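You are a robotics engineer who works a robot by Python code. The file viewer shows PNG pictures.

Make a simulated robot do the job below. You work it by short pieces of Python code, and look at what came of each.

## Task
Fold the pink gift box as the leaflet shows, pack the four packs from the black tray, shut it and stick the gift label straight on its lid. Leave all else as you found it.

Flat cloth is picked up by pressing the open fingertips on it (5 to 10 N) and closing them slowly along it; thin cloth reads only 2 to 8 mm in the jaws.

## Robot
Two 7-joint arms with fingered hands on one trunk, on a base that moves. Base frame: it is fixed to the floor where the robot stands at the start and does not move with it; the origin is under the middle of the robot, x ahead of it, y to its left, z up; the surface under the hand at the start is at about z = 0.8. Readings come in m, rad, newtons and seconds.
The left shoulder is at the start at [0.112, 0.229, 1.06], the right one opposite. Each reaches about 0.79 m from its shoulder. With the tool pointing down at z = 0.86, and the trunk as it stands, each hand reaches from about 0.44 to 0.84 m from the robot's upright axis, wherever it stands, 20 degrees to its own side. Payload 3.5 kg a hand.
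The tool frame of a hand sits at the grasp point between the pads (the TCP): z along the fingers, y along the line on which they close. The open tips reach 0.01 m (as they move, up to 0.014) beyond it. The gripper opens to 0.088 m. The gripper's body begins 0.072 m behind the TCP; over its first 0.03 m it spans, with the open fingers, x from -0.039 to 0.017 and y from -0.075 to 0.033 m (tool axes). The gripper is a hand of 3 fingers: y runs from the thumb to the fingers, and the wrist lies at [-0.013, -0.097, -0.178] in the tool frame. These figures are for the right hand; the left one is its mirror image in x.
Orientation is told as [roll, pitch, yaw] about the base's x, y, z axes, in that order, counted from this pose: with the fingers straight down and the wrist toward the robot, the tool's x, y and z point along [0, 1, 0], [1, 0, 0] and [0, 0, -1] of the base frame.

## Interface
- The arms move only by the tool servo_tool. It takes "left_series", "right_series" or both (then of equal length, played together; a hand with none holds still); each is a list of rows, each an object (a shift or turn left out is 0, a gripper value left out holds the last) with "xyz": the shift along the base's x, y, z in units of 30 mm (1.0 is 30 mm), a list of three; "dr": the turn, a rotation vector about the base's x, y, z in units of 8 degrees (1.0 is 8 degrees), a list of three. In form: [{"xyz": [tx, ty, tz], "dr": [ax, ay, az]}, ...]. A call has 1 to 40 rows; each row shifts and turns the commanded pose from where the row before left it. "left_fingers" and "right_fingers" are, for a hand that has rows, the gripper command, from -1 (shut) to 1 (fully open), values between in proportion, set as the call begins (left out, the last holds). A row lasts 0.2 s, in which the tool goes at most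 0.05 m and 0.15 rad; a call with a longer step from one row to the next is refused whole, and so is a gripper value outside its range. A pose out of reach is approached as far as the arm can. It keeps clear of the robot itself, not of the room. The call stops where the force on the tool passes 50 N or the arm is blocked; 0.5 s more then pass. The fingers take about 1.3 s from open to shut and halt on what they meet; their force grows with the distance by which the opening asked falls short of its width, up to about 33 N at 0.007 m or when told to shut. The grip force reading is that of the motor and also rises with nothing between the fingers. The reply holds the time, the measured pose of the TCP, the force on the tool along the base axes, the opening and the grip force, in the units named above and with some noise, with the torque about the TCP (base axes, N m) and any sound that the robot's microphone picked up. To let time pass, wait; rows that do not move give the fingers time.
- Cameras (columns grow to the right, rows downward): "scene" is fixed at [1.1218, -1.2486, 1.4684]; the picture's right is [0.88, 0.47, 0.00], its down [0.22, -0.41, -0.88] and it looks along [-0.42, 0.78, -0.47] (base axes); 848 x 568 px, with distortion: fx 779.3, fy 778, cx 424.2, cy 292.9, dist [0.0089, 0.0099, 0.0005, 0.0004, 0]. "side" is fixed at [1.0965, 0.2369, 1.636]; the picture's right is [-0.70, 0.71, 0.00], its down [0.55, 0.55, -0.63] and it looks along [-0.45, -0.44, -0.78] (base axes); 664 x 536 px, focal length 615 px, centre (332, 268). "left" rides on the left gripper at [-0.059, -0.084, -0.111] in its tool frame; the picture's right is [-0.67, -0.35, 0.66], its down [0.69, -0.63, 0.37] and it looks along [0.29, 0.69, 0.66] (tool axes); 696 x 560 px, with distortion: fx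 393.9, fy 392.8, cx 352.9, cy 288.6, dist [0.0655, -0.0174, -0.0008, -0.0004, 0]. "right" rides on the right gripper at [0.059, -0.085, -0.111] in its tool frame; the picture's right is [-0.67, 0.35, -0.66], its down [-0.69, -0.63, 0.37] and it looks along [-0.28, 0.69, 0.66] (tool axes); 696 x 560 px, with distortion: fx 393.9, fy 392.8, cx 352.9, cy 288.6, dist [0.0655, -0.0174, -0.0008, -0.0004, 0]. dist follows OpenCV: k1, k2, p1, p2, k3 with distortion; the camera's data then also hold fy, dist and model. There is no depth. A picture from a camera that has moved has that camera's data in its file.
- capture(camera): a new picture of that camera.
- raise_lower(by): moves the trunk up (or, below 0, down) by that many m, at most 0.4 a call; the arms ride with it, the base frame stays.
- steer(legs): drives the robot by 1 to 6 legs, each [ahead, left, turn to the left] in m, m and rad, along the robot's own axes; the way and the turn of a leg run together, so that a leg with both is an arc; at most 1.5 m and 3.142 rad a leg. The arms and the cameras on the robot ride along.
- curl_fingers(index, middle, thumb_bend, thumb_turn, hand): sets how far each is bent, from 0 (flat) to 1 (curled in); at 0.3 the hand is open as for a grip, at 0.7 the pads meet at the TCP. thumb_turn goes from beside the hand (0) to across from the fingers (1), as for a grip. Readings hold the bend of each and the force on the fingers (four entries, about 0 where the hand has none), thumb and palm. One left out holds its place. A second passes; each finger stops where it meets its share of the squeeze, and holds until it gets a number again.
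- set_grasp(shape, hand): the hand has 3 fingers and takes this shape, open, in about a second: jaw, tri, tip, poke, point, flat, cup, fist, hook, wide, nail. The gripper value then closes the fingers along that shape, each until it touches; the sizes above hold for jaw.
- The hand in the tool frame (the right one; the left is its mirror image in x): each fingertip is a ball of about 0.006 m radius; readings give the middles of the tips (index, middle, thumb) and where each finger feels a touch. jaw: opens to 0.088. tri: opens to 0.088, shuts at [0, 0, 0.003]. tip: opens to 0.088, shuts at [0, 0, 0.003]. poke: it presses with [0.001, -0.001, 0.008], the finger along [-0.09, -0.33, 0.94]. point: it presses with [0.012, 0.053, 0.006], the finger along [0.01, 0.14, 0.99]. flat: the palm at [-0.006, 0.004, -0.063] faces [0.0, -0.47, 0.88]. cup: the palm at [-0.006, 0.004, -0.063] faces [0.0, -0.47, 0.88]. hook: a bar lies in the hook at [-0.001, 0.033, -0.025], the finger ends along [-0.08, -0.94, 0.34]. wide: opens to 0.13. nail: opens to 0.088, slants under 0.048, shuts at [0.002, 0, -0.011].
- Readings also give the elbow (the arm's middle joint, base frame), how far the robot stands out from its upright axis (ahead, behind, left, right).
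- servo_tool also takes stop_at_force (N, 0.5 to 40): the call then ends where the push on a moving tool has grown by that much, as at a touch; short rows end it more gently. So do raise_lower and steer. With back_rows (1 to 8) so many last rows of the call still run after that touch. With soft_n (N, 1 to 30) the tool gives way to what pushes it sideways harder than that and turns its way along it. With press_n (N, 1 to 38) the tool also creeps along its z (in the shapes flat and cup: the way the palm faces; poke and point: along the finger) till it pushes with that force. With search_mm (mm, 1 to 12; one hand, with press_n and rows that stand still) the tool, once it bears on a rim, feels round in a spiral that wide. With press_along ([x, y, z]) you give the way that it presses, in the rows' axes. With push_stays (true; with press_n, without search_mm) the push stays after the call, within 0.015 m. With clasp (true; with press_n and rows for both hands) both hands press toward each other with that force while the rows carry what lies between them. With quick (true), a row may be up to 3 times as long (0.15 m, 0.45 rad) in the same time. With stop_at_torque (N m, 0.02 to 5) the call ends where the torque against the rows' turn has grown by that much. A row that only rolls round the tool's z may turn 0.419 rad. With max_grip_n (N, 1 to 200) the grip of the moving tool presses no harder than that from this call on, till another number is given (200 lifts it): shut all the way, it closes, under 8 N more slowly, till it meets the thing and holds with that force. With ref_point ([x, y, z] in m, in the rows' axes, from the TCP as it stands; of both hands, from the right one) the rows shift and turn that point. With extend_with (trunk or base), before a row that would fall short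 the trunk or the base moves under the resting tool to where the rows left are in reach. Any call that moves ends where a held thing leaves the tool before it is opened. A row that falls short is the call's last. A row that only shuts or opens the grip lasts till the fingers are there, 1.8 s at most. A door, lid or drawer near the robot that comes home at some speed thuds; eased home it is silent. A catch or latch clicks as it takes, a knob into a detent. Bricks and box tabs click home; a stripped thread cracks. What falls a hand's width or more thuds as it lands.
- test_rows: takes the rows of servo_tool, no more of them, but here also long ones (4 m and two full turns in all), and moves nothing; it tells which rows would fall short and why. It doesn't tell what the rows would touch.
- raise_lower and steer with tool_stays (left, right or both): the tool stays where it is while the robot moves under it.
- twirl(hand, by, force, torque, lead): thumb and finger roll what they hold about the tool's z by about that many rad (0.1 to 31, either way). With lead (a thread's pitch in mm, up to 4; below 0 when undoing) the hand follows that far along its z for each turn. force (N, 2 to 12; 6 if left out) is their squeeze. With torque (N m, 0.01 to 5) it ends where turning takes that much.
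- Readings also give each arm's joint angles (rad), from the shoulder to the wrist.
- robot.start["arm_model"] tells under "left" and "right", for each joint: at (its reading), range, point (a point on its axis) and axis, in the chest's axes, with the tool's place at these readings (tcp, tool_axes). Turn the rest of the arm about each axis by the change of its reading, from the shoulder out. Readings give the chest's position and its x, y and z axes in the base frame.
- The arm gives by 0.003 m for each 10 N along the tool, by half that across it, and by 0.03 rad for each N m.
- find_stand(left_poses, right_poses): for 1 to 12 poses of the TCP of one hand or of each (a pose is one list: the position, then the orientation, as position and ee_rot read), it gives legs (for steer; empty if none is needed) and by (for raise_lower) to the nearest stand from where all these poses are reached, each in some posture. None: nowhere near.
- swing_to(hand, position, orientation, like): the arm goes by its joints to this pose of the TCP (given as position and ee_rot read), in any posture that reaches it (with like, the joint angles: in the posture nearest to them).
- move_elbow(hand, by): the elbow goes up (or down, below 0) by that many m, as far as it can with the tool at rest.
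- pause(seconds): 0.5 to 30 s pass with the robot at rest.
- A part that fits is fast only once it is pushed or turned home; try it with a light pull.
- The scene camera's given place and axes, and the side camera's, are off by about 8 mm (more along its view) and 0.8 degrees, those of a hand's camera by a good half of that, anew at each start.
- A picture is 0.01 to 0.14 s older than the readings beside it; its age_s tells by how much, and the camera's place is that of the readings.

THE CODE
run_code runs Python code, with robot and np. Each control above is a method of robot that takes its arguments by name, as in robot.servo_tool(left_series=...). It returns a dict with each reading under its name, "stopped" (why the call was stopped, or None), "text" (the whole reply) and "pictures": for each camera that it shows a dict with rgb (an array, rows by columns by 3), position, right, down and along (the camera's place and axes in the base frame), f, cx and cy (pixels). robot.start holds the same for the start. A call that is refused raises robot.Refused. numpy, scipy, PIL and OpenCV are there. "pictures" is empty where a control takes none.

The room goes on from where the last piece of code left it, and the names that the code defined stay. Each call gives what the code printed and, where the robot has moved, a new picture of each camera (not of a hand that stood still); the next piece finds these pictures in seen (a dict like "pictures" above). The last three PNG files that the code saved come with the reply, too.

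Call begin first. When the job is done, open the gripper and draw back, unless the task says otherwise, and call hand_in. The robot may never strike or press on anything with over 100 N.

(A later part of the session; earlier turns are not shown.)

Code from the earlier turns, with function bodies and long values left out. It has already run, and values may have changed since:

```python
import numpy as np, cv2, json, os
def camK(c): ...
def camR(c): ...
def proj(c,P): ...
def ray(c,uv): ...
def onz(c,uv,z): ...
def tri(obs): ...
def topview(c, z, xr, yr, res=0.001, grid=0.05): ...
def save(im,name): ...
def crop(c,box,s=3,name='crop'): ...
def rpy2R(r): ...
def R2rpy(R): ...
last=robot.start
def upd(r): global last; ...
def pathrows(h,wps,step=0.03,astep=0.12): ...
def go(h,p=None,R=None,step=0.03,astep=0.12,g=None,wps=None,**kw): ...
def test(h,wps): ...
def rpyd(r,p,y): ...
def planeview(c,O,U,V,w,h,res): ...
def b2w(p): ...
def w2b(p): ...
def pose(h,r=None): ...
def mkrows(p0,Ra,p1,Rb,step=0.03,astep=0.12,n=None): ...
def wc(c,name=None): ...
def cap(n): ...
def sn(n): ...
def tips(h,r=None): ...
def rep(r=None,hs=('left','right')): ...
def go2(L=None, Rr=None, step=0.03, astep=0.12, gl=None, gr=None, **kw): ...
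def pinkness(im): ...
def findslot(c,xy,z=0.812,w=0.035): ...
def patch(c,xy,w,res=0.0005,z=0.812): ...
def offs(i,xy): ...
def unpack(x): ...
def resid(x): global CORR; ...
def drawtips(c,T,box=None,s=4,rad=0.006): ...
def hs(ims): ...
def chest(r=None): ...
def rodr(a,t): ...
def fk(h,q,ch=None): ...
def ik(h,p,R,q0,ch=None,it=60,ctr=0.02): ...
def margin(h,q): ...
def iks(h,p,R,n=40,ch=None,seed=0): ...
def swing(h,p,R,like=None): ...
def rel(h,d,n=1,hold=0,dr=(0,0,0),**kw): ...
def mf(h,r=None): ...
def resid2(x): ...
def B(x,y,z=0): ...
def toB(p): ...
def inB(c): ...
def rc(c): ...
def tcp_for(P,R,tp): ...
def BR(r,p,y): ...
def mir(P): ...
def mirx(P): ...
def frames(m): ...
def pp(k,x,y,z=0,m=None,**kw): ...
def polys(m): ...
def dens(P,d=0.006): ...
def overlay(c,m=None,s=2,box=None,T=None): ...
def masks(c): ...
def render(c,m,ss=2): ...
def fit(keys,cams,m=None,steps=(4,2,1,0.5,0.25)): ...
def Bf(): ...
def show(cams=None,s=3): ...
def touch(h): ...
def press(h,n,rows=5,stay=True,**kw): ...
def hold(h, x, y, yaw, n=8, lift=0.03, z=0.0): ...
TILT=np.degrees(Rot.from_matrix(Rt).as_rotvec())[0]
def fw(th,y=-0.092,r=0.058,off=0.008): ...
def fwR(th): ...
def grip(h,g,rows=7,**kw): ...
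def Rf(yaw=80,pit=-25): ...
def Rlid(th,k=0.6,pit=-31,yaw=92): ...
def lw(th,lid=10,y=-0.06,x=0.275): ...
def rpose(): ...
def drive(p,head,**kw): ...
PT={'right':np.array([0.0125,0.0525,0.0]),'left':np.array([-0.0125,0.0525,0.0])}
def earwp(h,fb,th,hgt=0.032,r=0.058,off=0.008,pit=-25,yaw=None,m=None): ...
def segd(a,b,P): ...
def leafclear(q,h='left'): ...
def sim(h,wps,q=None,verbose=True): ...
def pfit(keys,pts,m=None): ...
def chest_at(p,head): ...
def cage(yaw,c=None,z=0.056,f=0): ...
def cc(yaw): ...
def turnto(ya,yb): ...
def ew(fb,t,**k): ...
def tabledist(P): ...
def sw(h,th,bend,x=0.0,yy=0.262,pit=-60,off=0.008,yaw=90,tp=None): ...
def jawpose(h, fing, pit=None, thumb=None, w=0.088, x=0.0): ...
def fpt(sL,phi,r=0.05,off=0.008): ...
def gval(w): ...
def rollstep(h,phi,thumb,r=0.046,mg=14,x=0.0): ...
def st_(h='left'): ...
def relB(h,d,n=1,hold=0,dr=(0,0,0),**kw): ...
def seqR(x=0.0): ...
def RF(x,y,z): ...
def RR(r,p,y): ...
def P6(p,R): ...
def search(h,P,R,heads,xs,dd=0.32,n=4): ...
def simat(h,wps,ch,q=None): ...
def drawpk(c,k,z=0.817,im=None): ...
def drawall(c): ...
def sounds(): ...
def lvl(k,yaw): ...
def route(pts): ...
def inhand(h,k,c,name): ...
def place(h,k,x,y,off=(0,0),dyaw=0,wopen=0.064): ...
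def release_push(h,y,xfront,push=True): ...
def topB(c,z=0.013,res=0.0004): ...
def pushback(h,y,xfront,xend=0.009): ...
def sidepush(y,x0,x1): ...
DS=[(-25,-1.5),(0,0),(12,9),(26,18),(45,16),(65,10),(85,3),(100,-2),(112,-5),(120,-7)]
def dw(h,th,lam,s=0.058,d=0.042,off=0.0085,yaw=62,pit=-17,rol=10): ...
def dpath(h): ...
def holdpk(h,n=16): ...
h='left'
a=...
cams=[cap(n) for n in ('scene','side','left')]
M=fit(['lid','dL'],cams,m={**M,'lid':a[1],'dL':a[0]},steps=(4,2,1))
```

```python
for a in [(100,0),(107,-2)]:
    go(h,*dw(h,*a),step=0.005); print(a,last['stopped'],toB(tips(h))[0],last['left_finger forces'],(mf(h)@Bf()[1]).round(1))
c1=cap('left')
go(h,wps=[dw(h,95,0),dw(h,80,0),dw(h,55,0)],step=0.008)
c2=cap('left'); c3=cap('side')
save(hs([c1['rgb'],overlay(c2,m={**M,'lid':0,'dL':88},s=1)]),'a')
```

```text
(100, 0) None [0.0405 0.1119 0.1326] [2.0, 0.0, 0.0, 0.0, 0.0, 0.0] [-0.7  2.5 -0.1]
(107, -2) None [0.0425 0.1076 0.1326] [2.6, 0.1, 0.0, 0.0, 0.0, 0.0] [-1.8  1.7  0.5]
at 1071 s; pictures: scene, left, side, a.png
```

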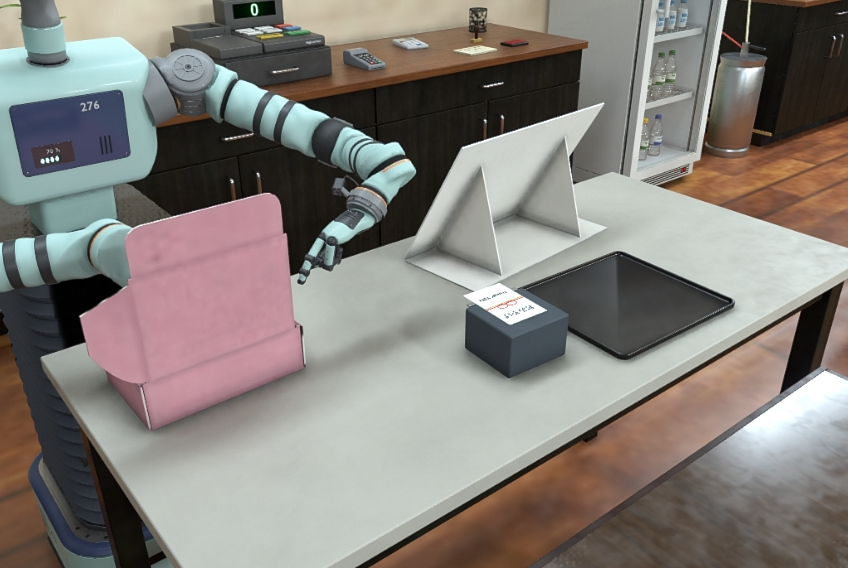

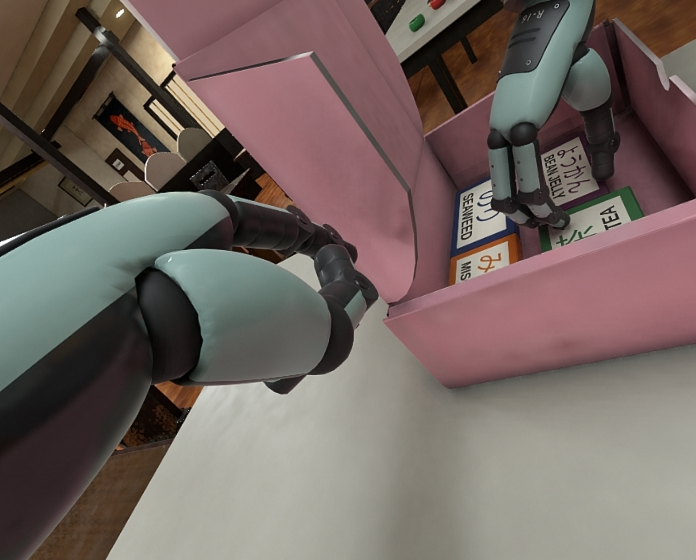

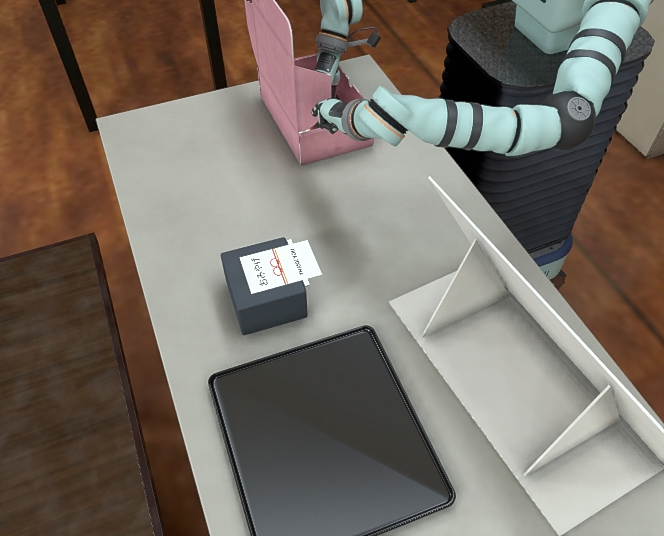

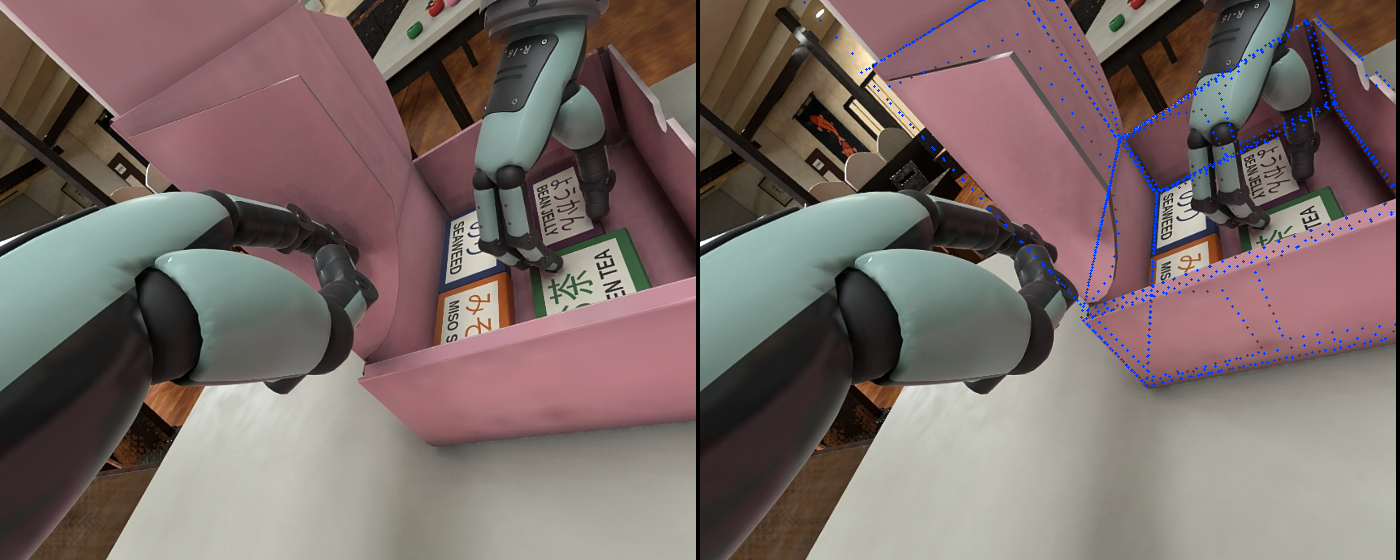

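```python
m1=pfit(['lid','dL'],[(c1,'dL',(0.281,0.176),(301,75)),(c1,'dL',(0.222,0.176),(393,196)),(c1,'dL',(0.302,0.112),(127,138))],m={**M,'dL':115})
m2=pfit(['lid','dL'],[(c2,'dL',(0.281,0.176),(315,52)),(c2,'dL',(0.222,0.176),(412,189)),(c2,'dL',(0.302,0.112),(189,80))],m={**M,'dL':85})
save(hs([overlay(c2,m=m2,s=1.3),overlay(c3,m=m2,s=3)]),'a')
```

```text
{'lid': 2.5, 'dL': 115.5} res [ 0.6  0.8 -4.   3.   4.9  2. ]
{'lid': 2.8, 'dL': 72.7} res [ 1.3 -2.9 -2.5  2.5 -1.5 -0.1]
at 1071 s; pictures: a.png
```

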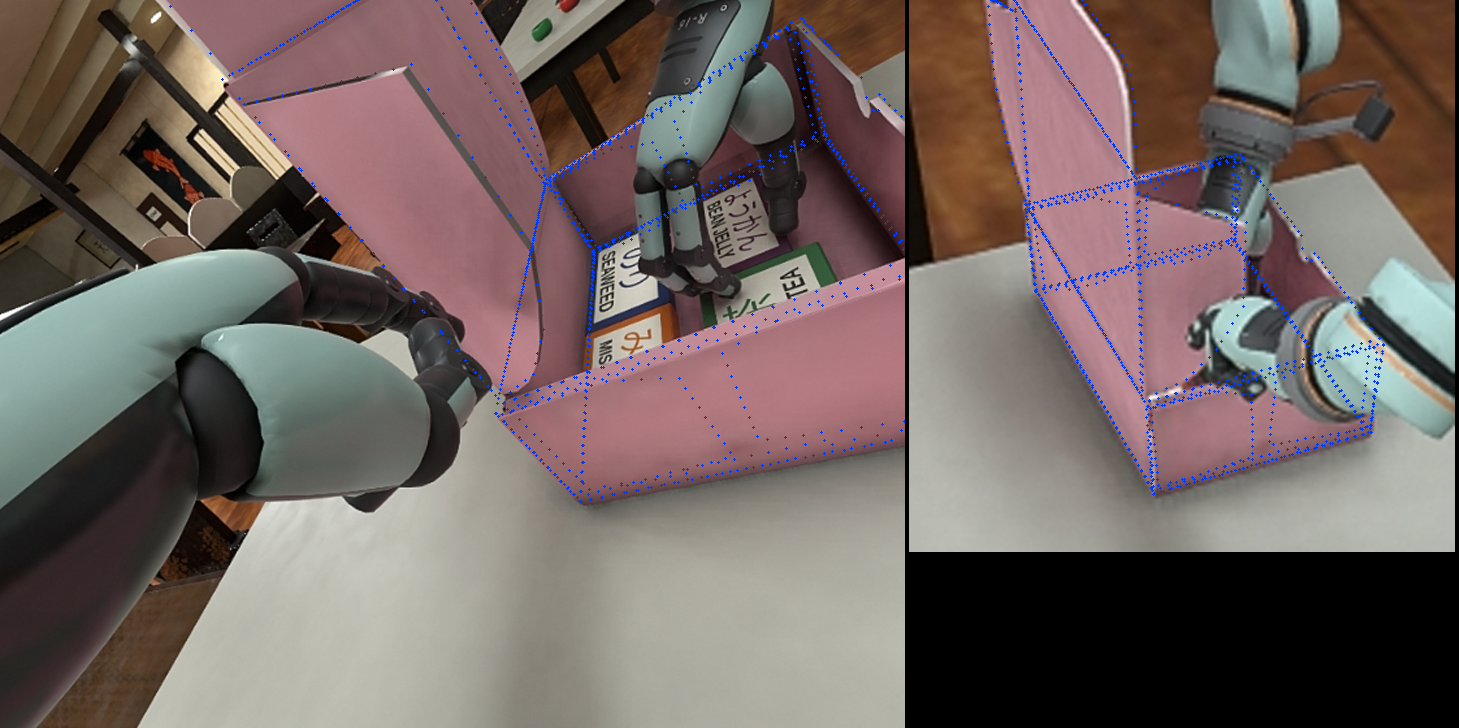

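```python
M.update(lid=2.5)
go(h,wps=[dw(h,75,2),dw(h,90,2),dw(h,105,0)],step=0.008)
for a in [(115,-1),(123,-2)]:
    go(h,*dw(h,*a),step=0.005); print(a,last['stopped'],toB(tips(h))[0],last['left_finger forces'],(mf(h)@Bf()[1]).round(1))
c1=cap('left')
go(h,wps=[dw(h,110,0),dw(h,95,1),dw(h,80,2),dw(h,55,0)],step=0.008)
c2=cap('left'); c3=cap('side'); c4=cap('right')
save(hs([c1['rgb'],overlay(c2,m={**M,'dL':88},s=1)]),'a')
```

```text
(115, -1) None [0.0418 0.1044 0.1297] [3.0, 0.0, 0.0, 0.0, 0.0, 0.0] [-0.4  3.5 -0.1]
(123, -2) None [0.0474 0.0936 0.1357] [3.4, 0.0, 0.1, 0.0, 0.0, 0.0] [-1.4  3.5 -0.5]
at 1077 s; pictures: scene, left, side, a.png
```

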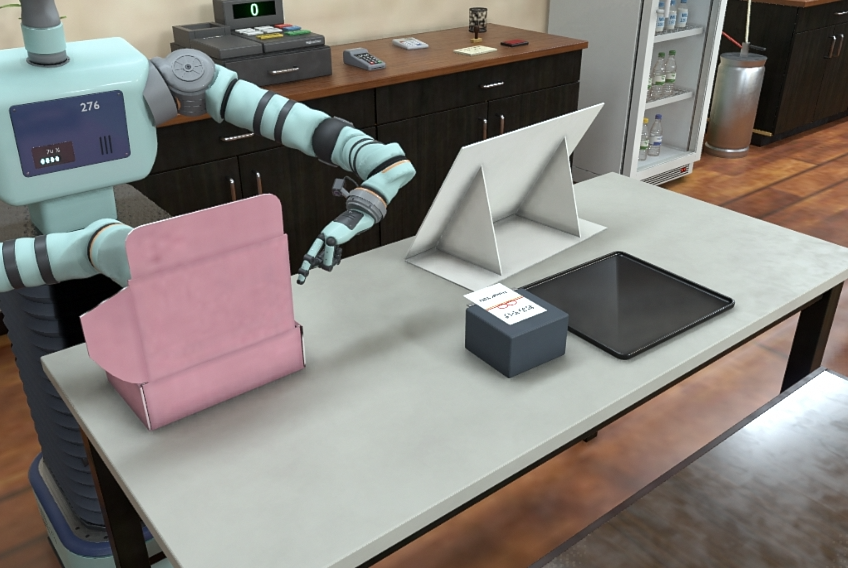

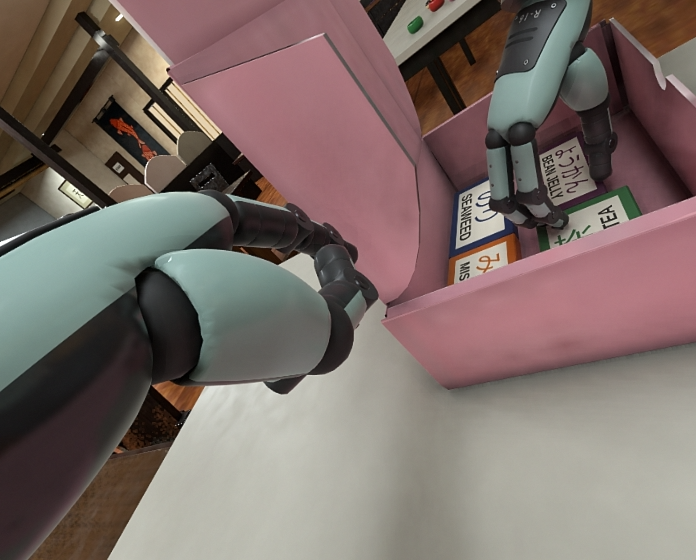

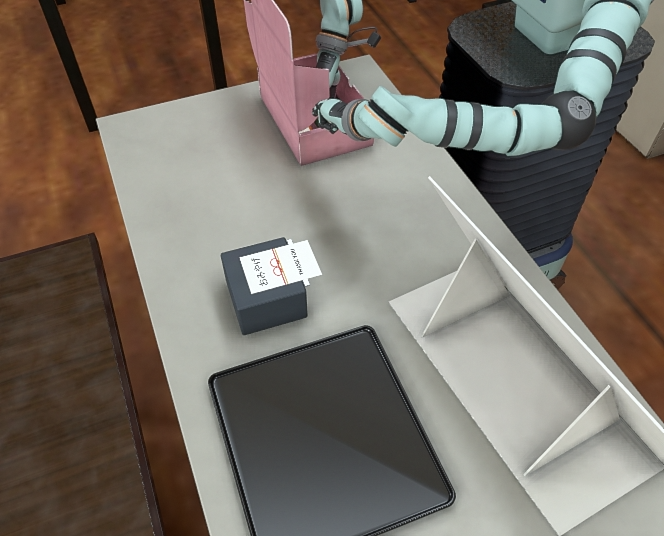

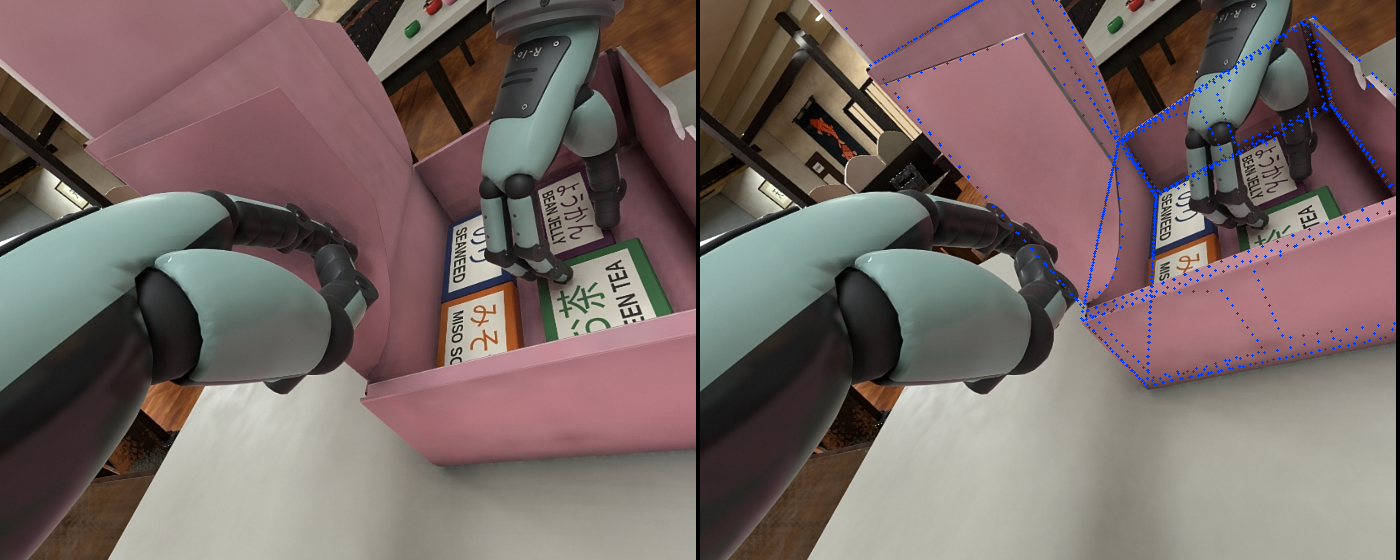

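```python
M.update(dL=88)
go('left',wps=[(pose('left')[0]+Bf()[1]@[-0.05,0.0,0.02],None),(B(-0.08,0.17,0.19),BR(0,-5,-42))])
upd(robot.set_grasp(shape='jaw',hand='left'))
relB('right',(0,0,0.10),5); go('right',B(-0.08,-0.17,0.2),BR(0,-5,42))
upd(robot.set_grasp(shape='point',hand='right'))
cams=[cap(n) for n in ('scene','side','left','right')]
M=fit(['x','y','yaw','lid'],cams[:2],steps=(1,0.5))
save(hs([overlay(cams[2],s=1.2),overlay(cams[3],s=1.2)]),'a'); save(hs([topB(cams[2]),topB(cams[3])]),'b')
simat('right',dpath('right')+[dw('right',*a) for a in DS[1::2]],chest());
```

```text
cost 977 {'x': 0.084, 'y': -0.164, 'yaw': 5.8, 'lid': 2.5}
[ 1.16  1.09 -0.56  1.46  2.39 -1.41 -0.14] e0.000 d0.476 elb [-0.14 -0.64  1.09] wr [ 0.09 -0.51  1.18] leaf 0.613 zmin 1.09
[ 1.45  0.8  -0.63  0.77  2.42 -1.63 -0.36] e0.000 d0.566 elb [-0.09 -0.55  1.11] wr [ 0.19 -0.5   1.18] leaf 0.639 zmin 1.09
[ 1.31  0.75 -0.62  0.77  2.36 -1.52 -0.52] e0.000 d0.565 elb [-0.09 -0.55  1.07] wr [ 0.19 -0.5   1.09] leaf 0.645 zmin 1.07
[ 1.24  0.73 -0.61  0.78  2.33 -1.47 -0.59] e0.000 d0.565 elb [-0.1  -0.55  1.05] wr [ 0.18 -0.5   1.05] leaf 0.649 zmin 1.05
[ 1.17  0.79 -0.61  0.93  2.33 -1.43 -0.54] e0.000 d0.551 elb [-0.11 -0.57  1.04] wr [ 0.17 -0.51  1.05] leaf 0.651 zmin 1.04
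[ 1.04  0.89 -0.59  1.21  2.3  -1.33 -0.47] e0.000 d0.516 elb [-0.14 -0.61  1.02] wr [ 0.13 -0.51  1.05] leaf 0.648 zmin 1.02
[ 1.    0.91 -0.6   1.32  2.25 -1.27 -0.41] e0.000 d0.499 elb [-0.14 -0.62  1.02] wr [ 0.12 -0.5   1.05] leaf 0.630 zmin 1.02
[ 1.05  0.88 -0.63  1.34  2.21 -1.24 -0.36] e0.000 d0.497 elb [-0.13 -0.61  1.02] wr [ 0.12 -0.47  1.06] leaf 0.605 zmin 1.02
[ 1.08  0.85 -0.65  1.3   2.19 -1.24 -0.35] e0.000 d0.502 elb [-0.13 -0.59  1.03] wr [ 0.12 -0.46  1.06] leaf 0.592 zmin 1.02
at 1085 s; pictures: scene, right, left, side, a.png, b.png
```

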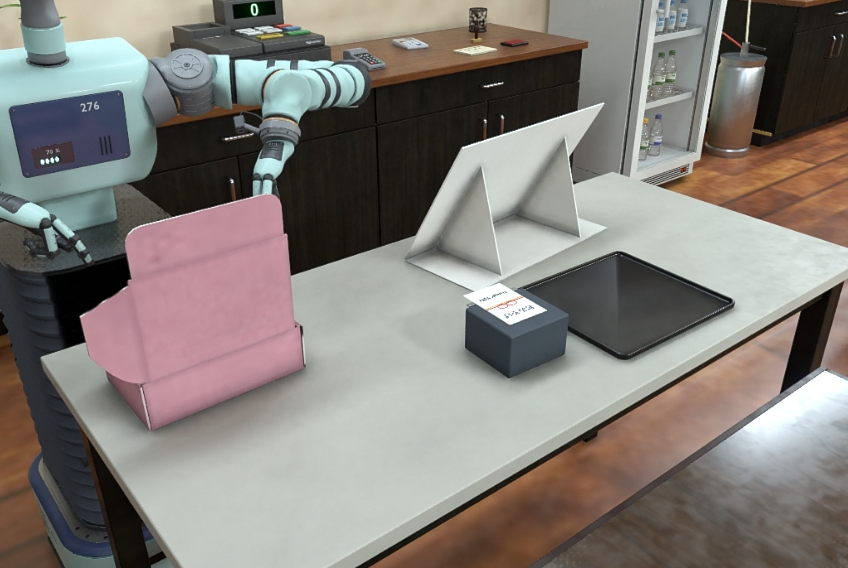

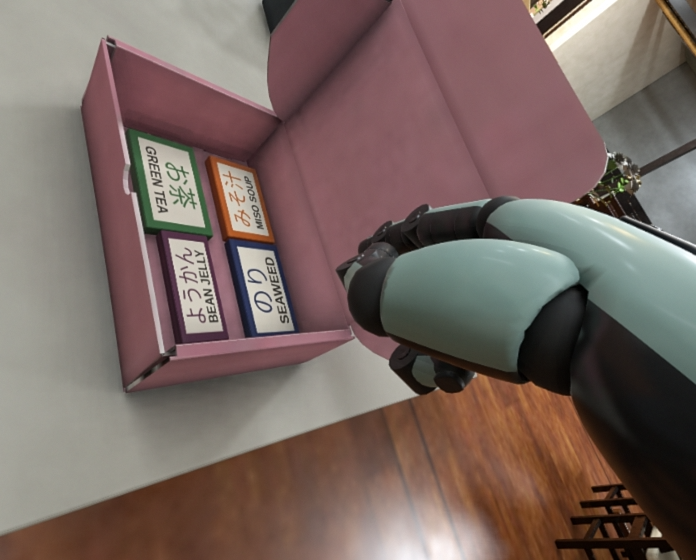

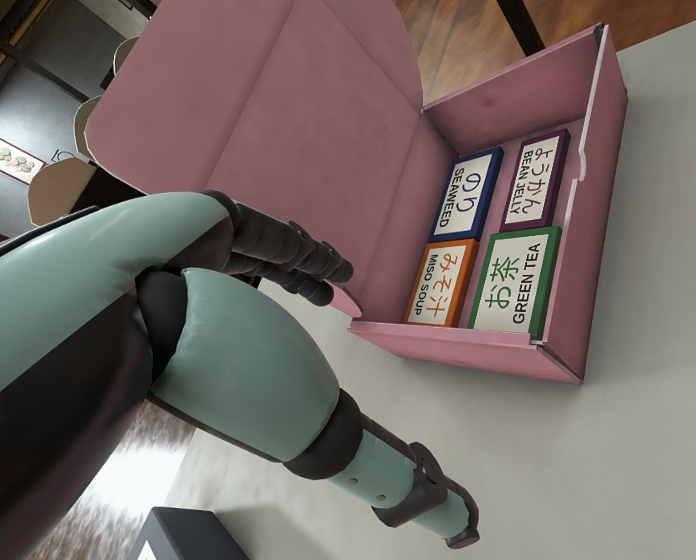

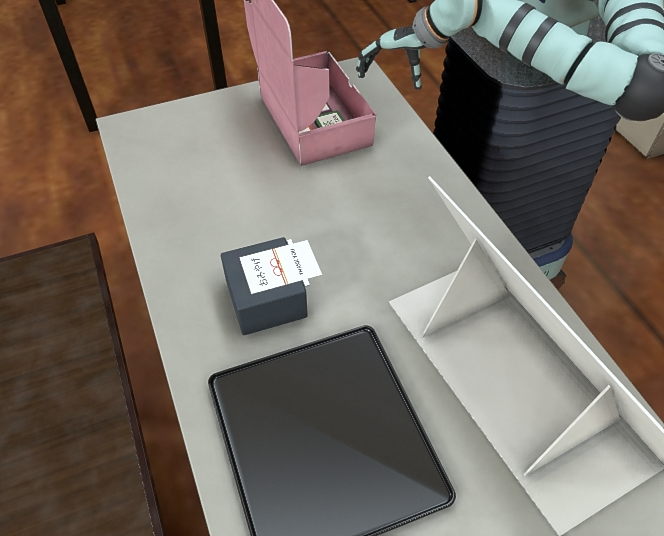

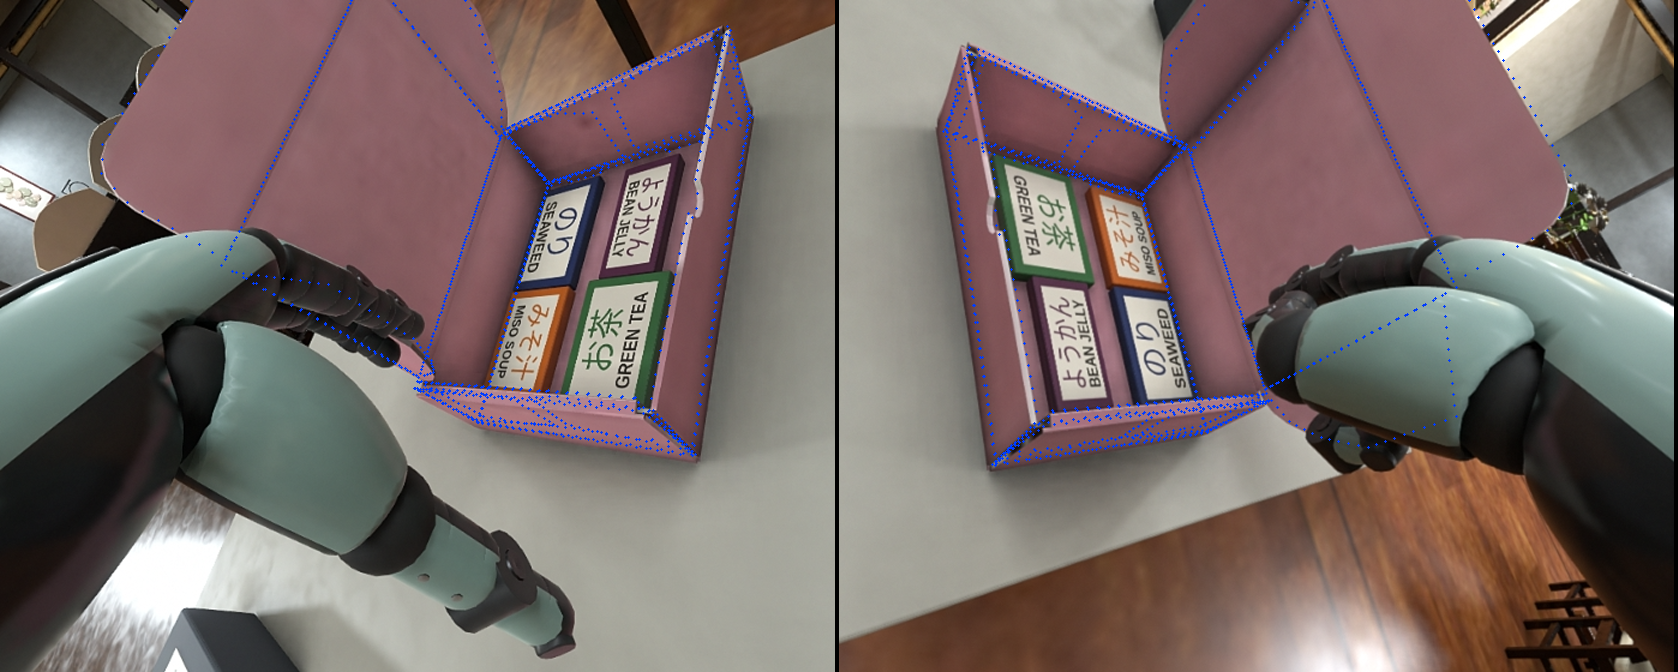

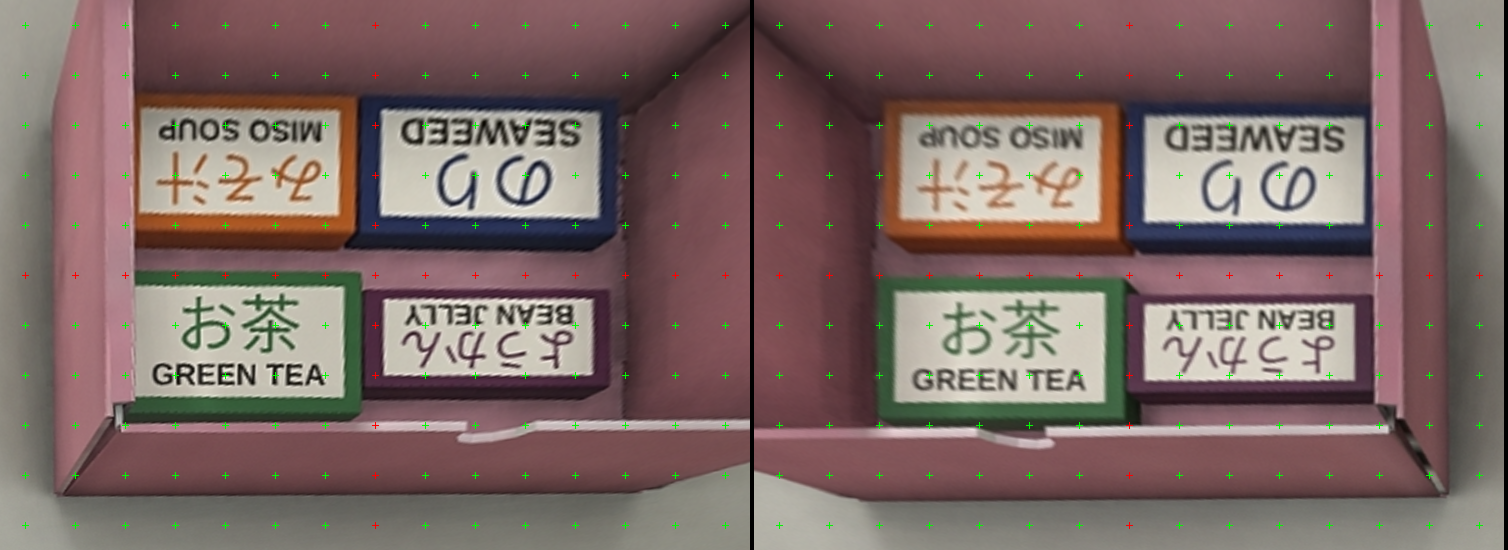

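```python
M.update(x=0.0815,y=-0.163,yaw=6.2)
print(last['right_fingertips'],last['right_bend'],last['right_finger forces'])
upd(robot.set_grasp(shape='jaw',hand='right')); grip('right',1,rows=4,max_grip_n=20); upd(robot.set_grasp(shape='point',hand='right')); upd(robot.pause(seconds=0.6))
print(last['right_fingertips'],last['right_bend'],last['right_finger forces'])
```

```text
[[0.0123, 0.0553, -0.0009], [-0.0083, -0.0074, -0.0441], [0.0146, 0.0288, -0.0232]] [0.26, 0.97, 0.99, 0.62] [0.0, 0.0, 0.0, 0.0, 0.1, 0.0]
[[0.0109, 0.0536, 0.0005], [-0.0078, -0.0062, -0.0479], [0.0141, 0.0262, -0.0223]] [0.29, 1.0, 0.99, 0.87] [0.0, 0.1, 0.0, 0.1, 0.0, 0.0]
at 1090 s; pictures: scene, side
```

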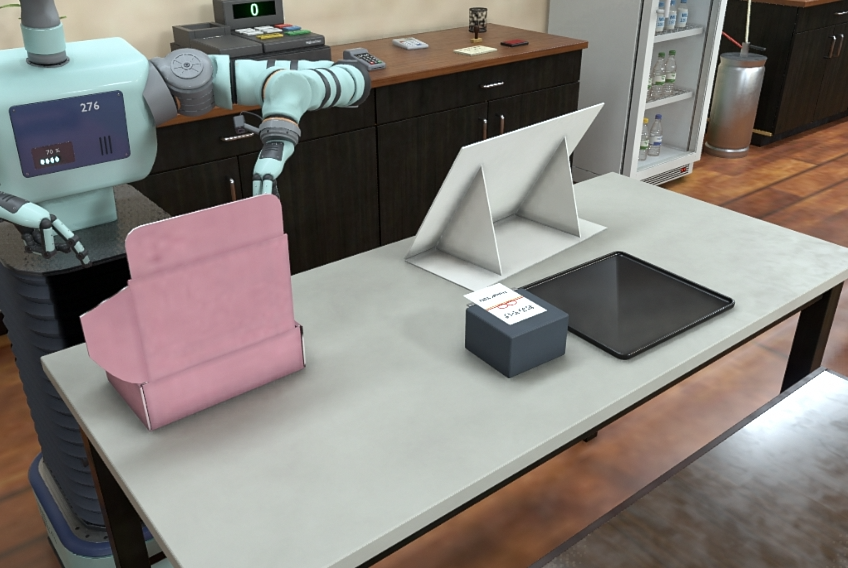

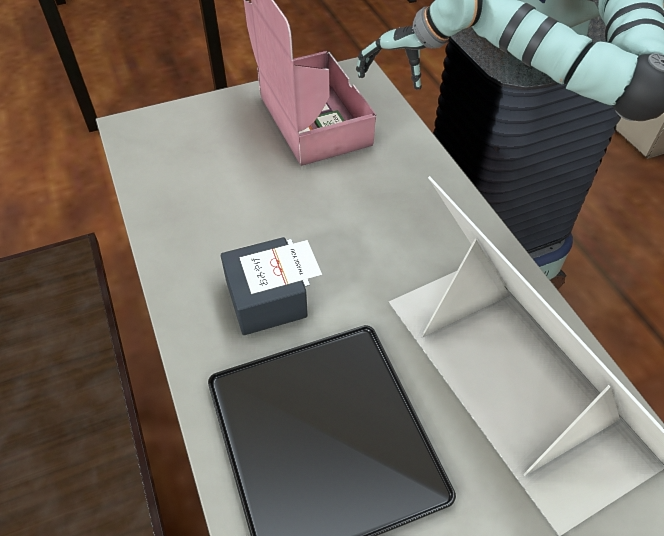

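```python
holdpk('left')
h='right'; go(h,wps=dpath(h)); print(last['stopped'],toB(tips(h))[0],last['right_finger forces'],mf(h).round(1))
for a in [(0,3),(12,11),(26,19),(38,20),(52,17),(66,13),(80,8),(92,4),(105,1),(115,0),(123,-1)]:
    go(h,*dw(h,*a),step=0.006); print(a,last['stopped'],toB(tips(h))[0],last['right_finger forces'][0],(mf(h)@Bf()[1]).round(1),mf('left').round(1))
    if np.linalg.norm(mf(h))>7.5: break
else:
    c1=cap('right')
    go(h,wps=[dw(h,110,0),dw(h,95,1),dw(h,80,2),dw(h,55,0)],step=0.008)
    c2=cap('right'); save(hs([c1['rgb'],overlay(c2,m={**M,'dR':88,'lid':4},s=1)]),'a')
```

```text
[[-0.0117, -0.0193, 0.0183], [-0.0015, -0.0095, 0.0174], [-0.0433, 0.0151, 0.0177]] [0.0, 0.0, 0.0, 0.0, 16.8, 0.0] [-0.6  0.5 13.4]
None [ 0.1128 -0.1463  0.1318] [0.0, 0.0, 0.0, 0.1, 0.0, 0.0] [-0.4 -0.2  0.4]
(0, 3) None [ 0.0878 -0.1564  0.1285] 0.0 [0.9 0.2 0.6] [-1.3  2.  15.6]
(12, 11) None [ 0.075  -0.1526  0.1294] 0.1 [ 1.1 -0.4 -0.4] [-1.8  1.3 17.2]
(26, 19) None [ 0.0541 -0.1512  0.1244] 1.2 [ 2.5 -0.8  0.7] [-1.4  2.9 15.6]
(38, 20) None [ 0.0506 -0.1526  0.1216] 3.9 [3.9 0.3 1.1] [-1.7  1.6 16.7]
(52, 17) None [ 0.0383 -0.1461  0.1212] 4.1 [ 3.9 -2.3  0.8] [-1.   1.7 17.6]
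(66, 13) None [ 0.0338 -0.1374  0.1216] 3.4 [ 1.4 -3.4  1.4] [-2.2  2.  16.5]
(80, 8) None [ 0.035  -0.1281  0.1241] 2.9 [ 1.2 -2.5 -0.6] [-3.1  1.4 14.6]
(92, 4) None [ 0.0386 -0.1179  0.1299] 2.4 [-0.3 -1.9 -0.8] [-2.   1.9 17.1]
(105, 1) None [ 0.0402 -0.1087  0.1297] 3.0 [-0.4 -4.3  0. ] [-2.6  2.8 15.9]
(115, 0) None [ 0.0438 -0.1035  0.1319] 3.3 [-0.6 -3.2 -1.1] [-1.   2.  17.6]
(123, -1) None [ 0.0456 -0.0954  0.1315] 3.2 [-0.5 -3.  -1. ] [-0.8  2.1 16.1]
at 1112 s; pictures: scene, right, left, side, a.png
```

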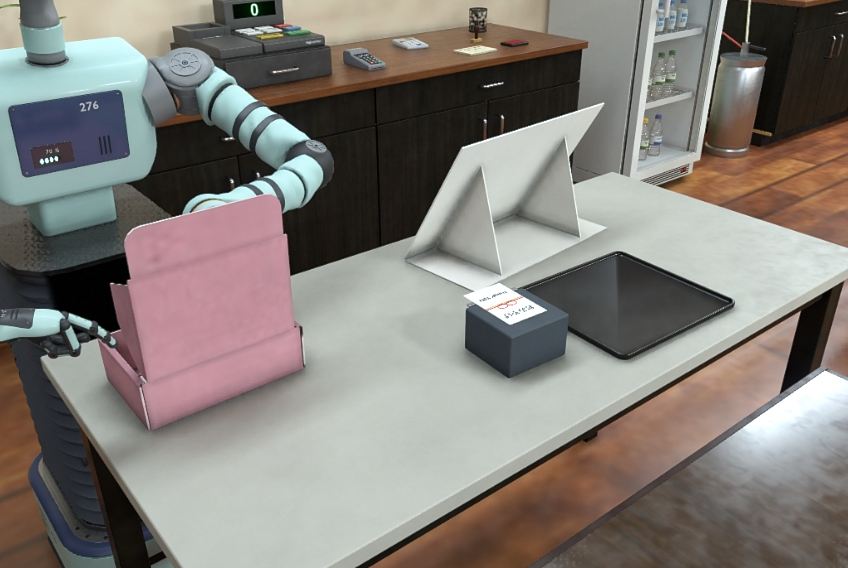

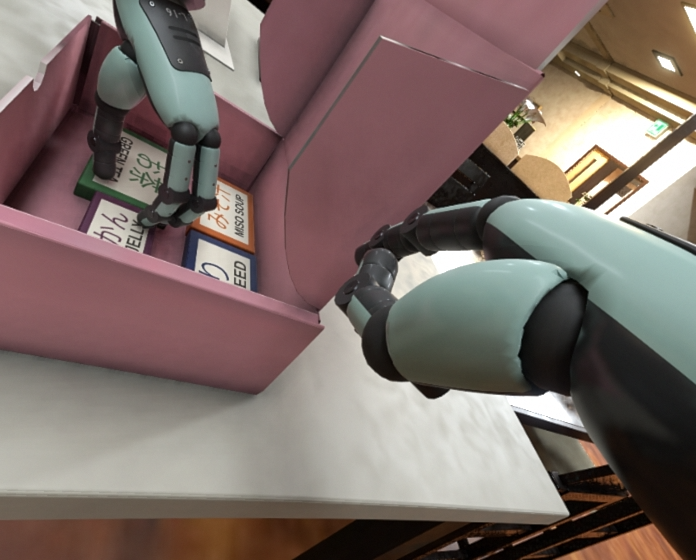

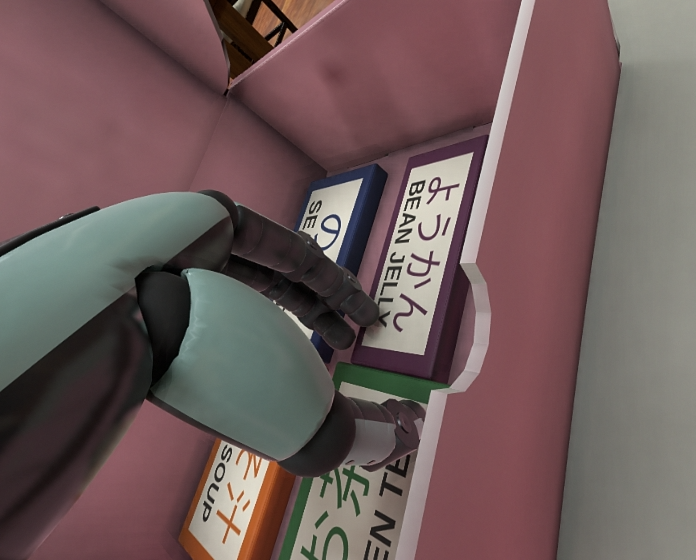

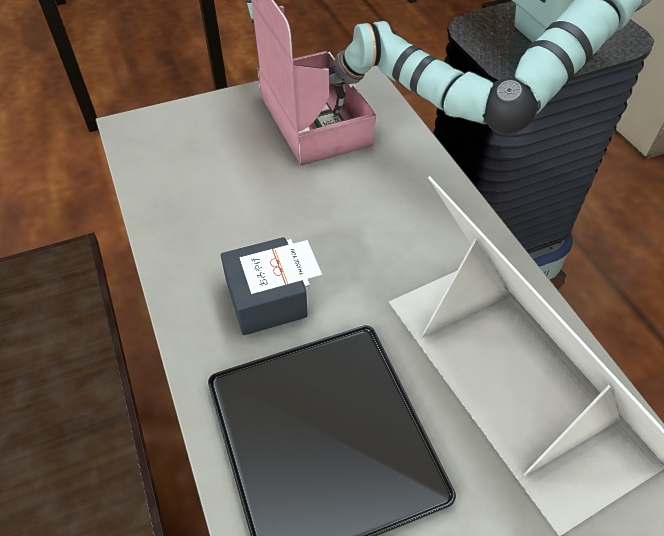

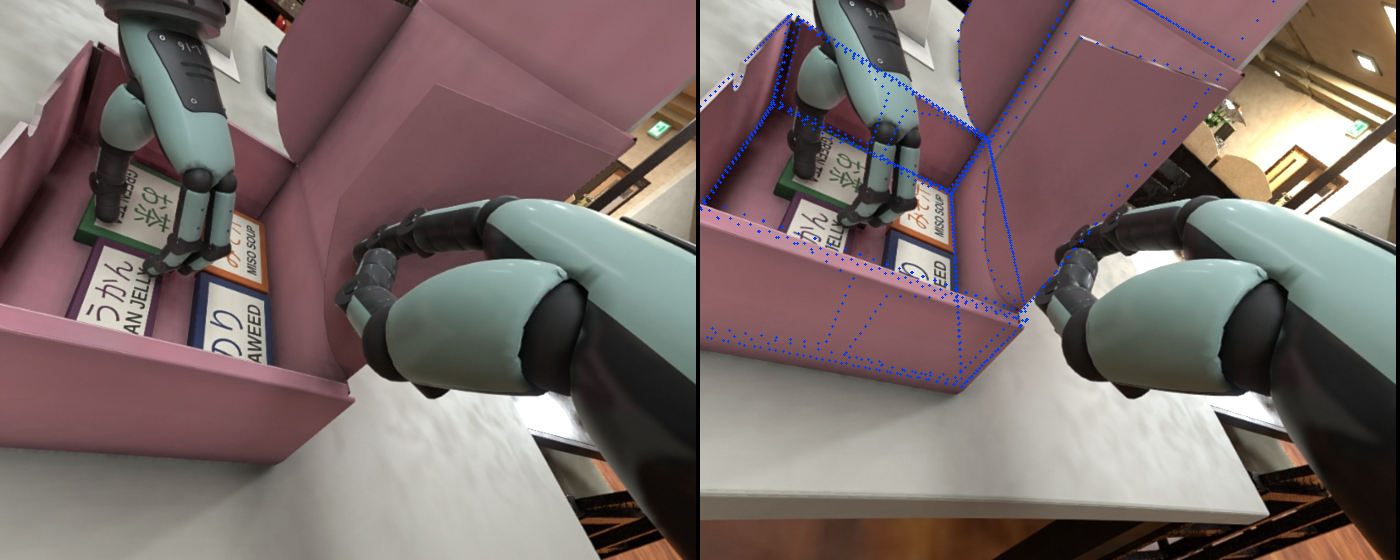

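```python
M.update(dR=87,lid=4)
def tw(lam,tau,r=0.05,y=0.0,off=0.0085,yaw=20,pit=None):
    P=pp('tuck',0.31+r,y,-off,lid=lam,tuck=tau)
    if pit is None: pit=np.interp(lam+tau,[0,30,60,100,130],[8,6,-8,-22,-30])
    R=BR(0,pit,yaw); return (tcp_for(P,R,PT['right']),R)
h='right'; w0=tw(-3,0); 
wp=[(pose(h)[0]+Bf()[1]@[-0.03,-0.03,0.1],BR(0,-5,45)),(w0[0]+Bf()[1]@[-0.08,-0.1,0.045],w0[1]),(w0[0]+[0,0,0.045],w0[1]),w0]
simat(h,wp+[tw(20,5),tw(22,70),tw(25,95)],chest()); test(h,wp);
```

```text
[ 1.23  1.2  -0.72  1.68  1.95 -1.3   0.29] e0.000 d0.436 elb [-0.15 -0.66  1.11] wr [ 0.06 -0.48  1.19] leaf 0.635 zmin 1.03
[ 1.83  1.04 -1.05  1.63  2.11 -1.81  1.25] e0.000 d0.445 elb [-0.11 -0.57  1.22] wr [ 0.02 -0.34  1.32] leaf 0.575 zmin 1.13
[ 1.94  0.59 -1.09  1.03  1.97 -1.78  1.07] e0.000 d0.540 elb [-0.08 -0.44  1.22] wr [ 0.09 -0.23  1.32] leaf 0.475 zmin 1.22
[ 1.86  0.61 -1.11  1.13  1.89 -1.7   1.09] e0.000 d0.527 elb [-0.08 -0.45  1.2 ] wr [ 0.09 -0.23  1.28] leaf 0.471 zmin 1.20
[ 1.83  0.8  -1.14  1.65  1.9  -1.71  1.44] e0.000 d0.441 elb [-0.08 -0.51  1.21] wr [-0.   -0.24  1.27] leaf 0.470 zmin 1.20
[ 1.57  0.91 -1.19  2.21  1.13 -1.59  1.86] e0.000 d0.315 elb [-0.09 -0.56  1.14] wr [-0.11 -0.28  1.15] leaf 0.470 zmin 1.14
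[ 1.43  0.89 -1.25  2.27  0.8  -1.6   1.95] e0.000 d0.300 elb [-0.1  -0.57  1.1 ] wr [-0.13 -0.28  1.09] leaf 0.468 zmin 1.10
every row is in reach
right fingertips at the last pose, as now bent (base frame): [[0.456, -0.583, 1.08], [0.403, -0.6, 1.136], [0.432, -0.578, 1.107]]
at 1112 s; pictures: scene, side
```

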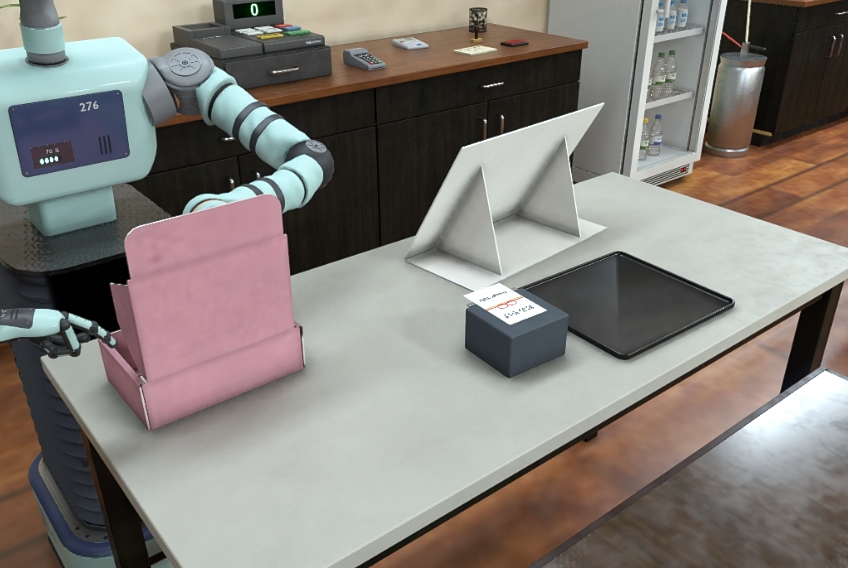

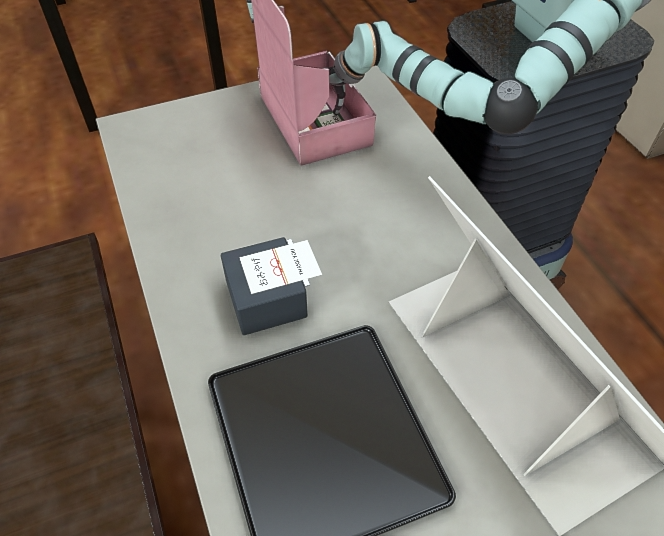

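```python
wp[1]=(wp[1][0]+[0,0,0.01],wp[1][1]); wp[2]=(wp[2][0]+[0,0,0.01],wp[2][1])
go(h,wps=wp); print(last['stopped'],toB(tips(h))[0],last['right_finger forces'])
for a in [(6,1),(12,3),(18,5),(24,7)]:
    go(h,*tw(*a),step=0.008); print(a,last['stopped'],toB(tips(h))[0],last['right_finger forces'][0],(mf(h)@Bf()[1]).round(1),mf('left').round(1))
    if last['right_finger forces'][0]>2.5: break
cams=[cap(n) for n in ('scene','side','left')]
M=fit(['lid','tuck'],cams[:2],m={**M,'lid':a[0],'tuck':a[1]},steps=(2,1))
save(hs([crop(cams[0],(70,170,330,440),3,None),crop(cams[1],(230,0,400,180),4,None)]),'a'); save(cams[2]['rgb'],'b')
```

```text
None [ 0.1051 -0.0021  0.2747] [0.1, 0.1, 0.0, 0.0, 0.0, 0.0]
(6, 1) None [ 0.0727 -0.0006  0.2777] 0.2 [ 0.4 -0.4  0. ] [ 0.1 -0.6 14.3]
(12, 3) None [0.0495 0.0004 0.2762] 0.7 [1.1 0.2 0. ] [-0.7 -0.6 15.5]
(18, 5) None [ 0.0271 -0.001   0.2696] 1.1 [ 1.1 -0.2  0.2] [ 0.3 -0.6 17.5]
(24, 7) None [ 0.0024 -0.0002  0.2625] 1.3 [ 1.  -0.1 -0.4] [ 0.9 -0.3 15. ]
cost 1351 {'lid': 24.0, 'tuck': 5.5}
at 1123 s; pictures: scene, right, side, a.png, b.png
```

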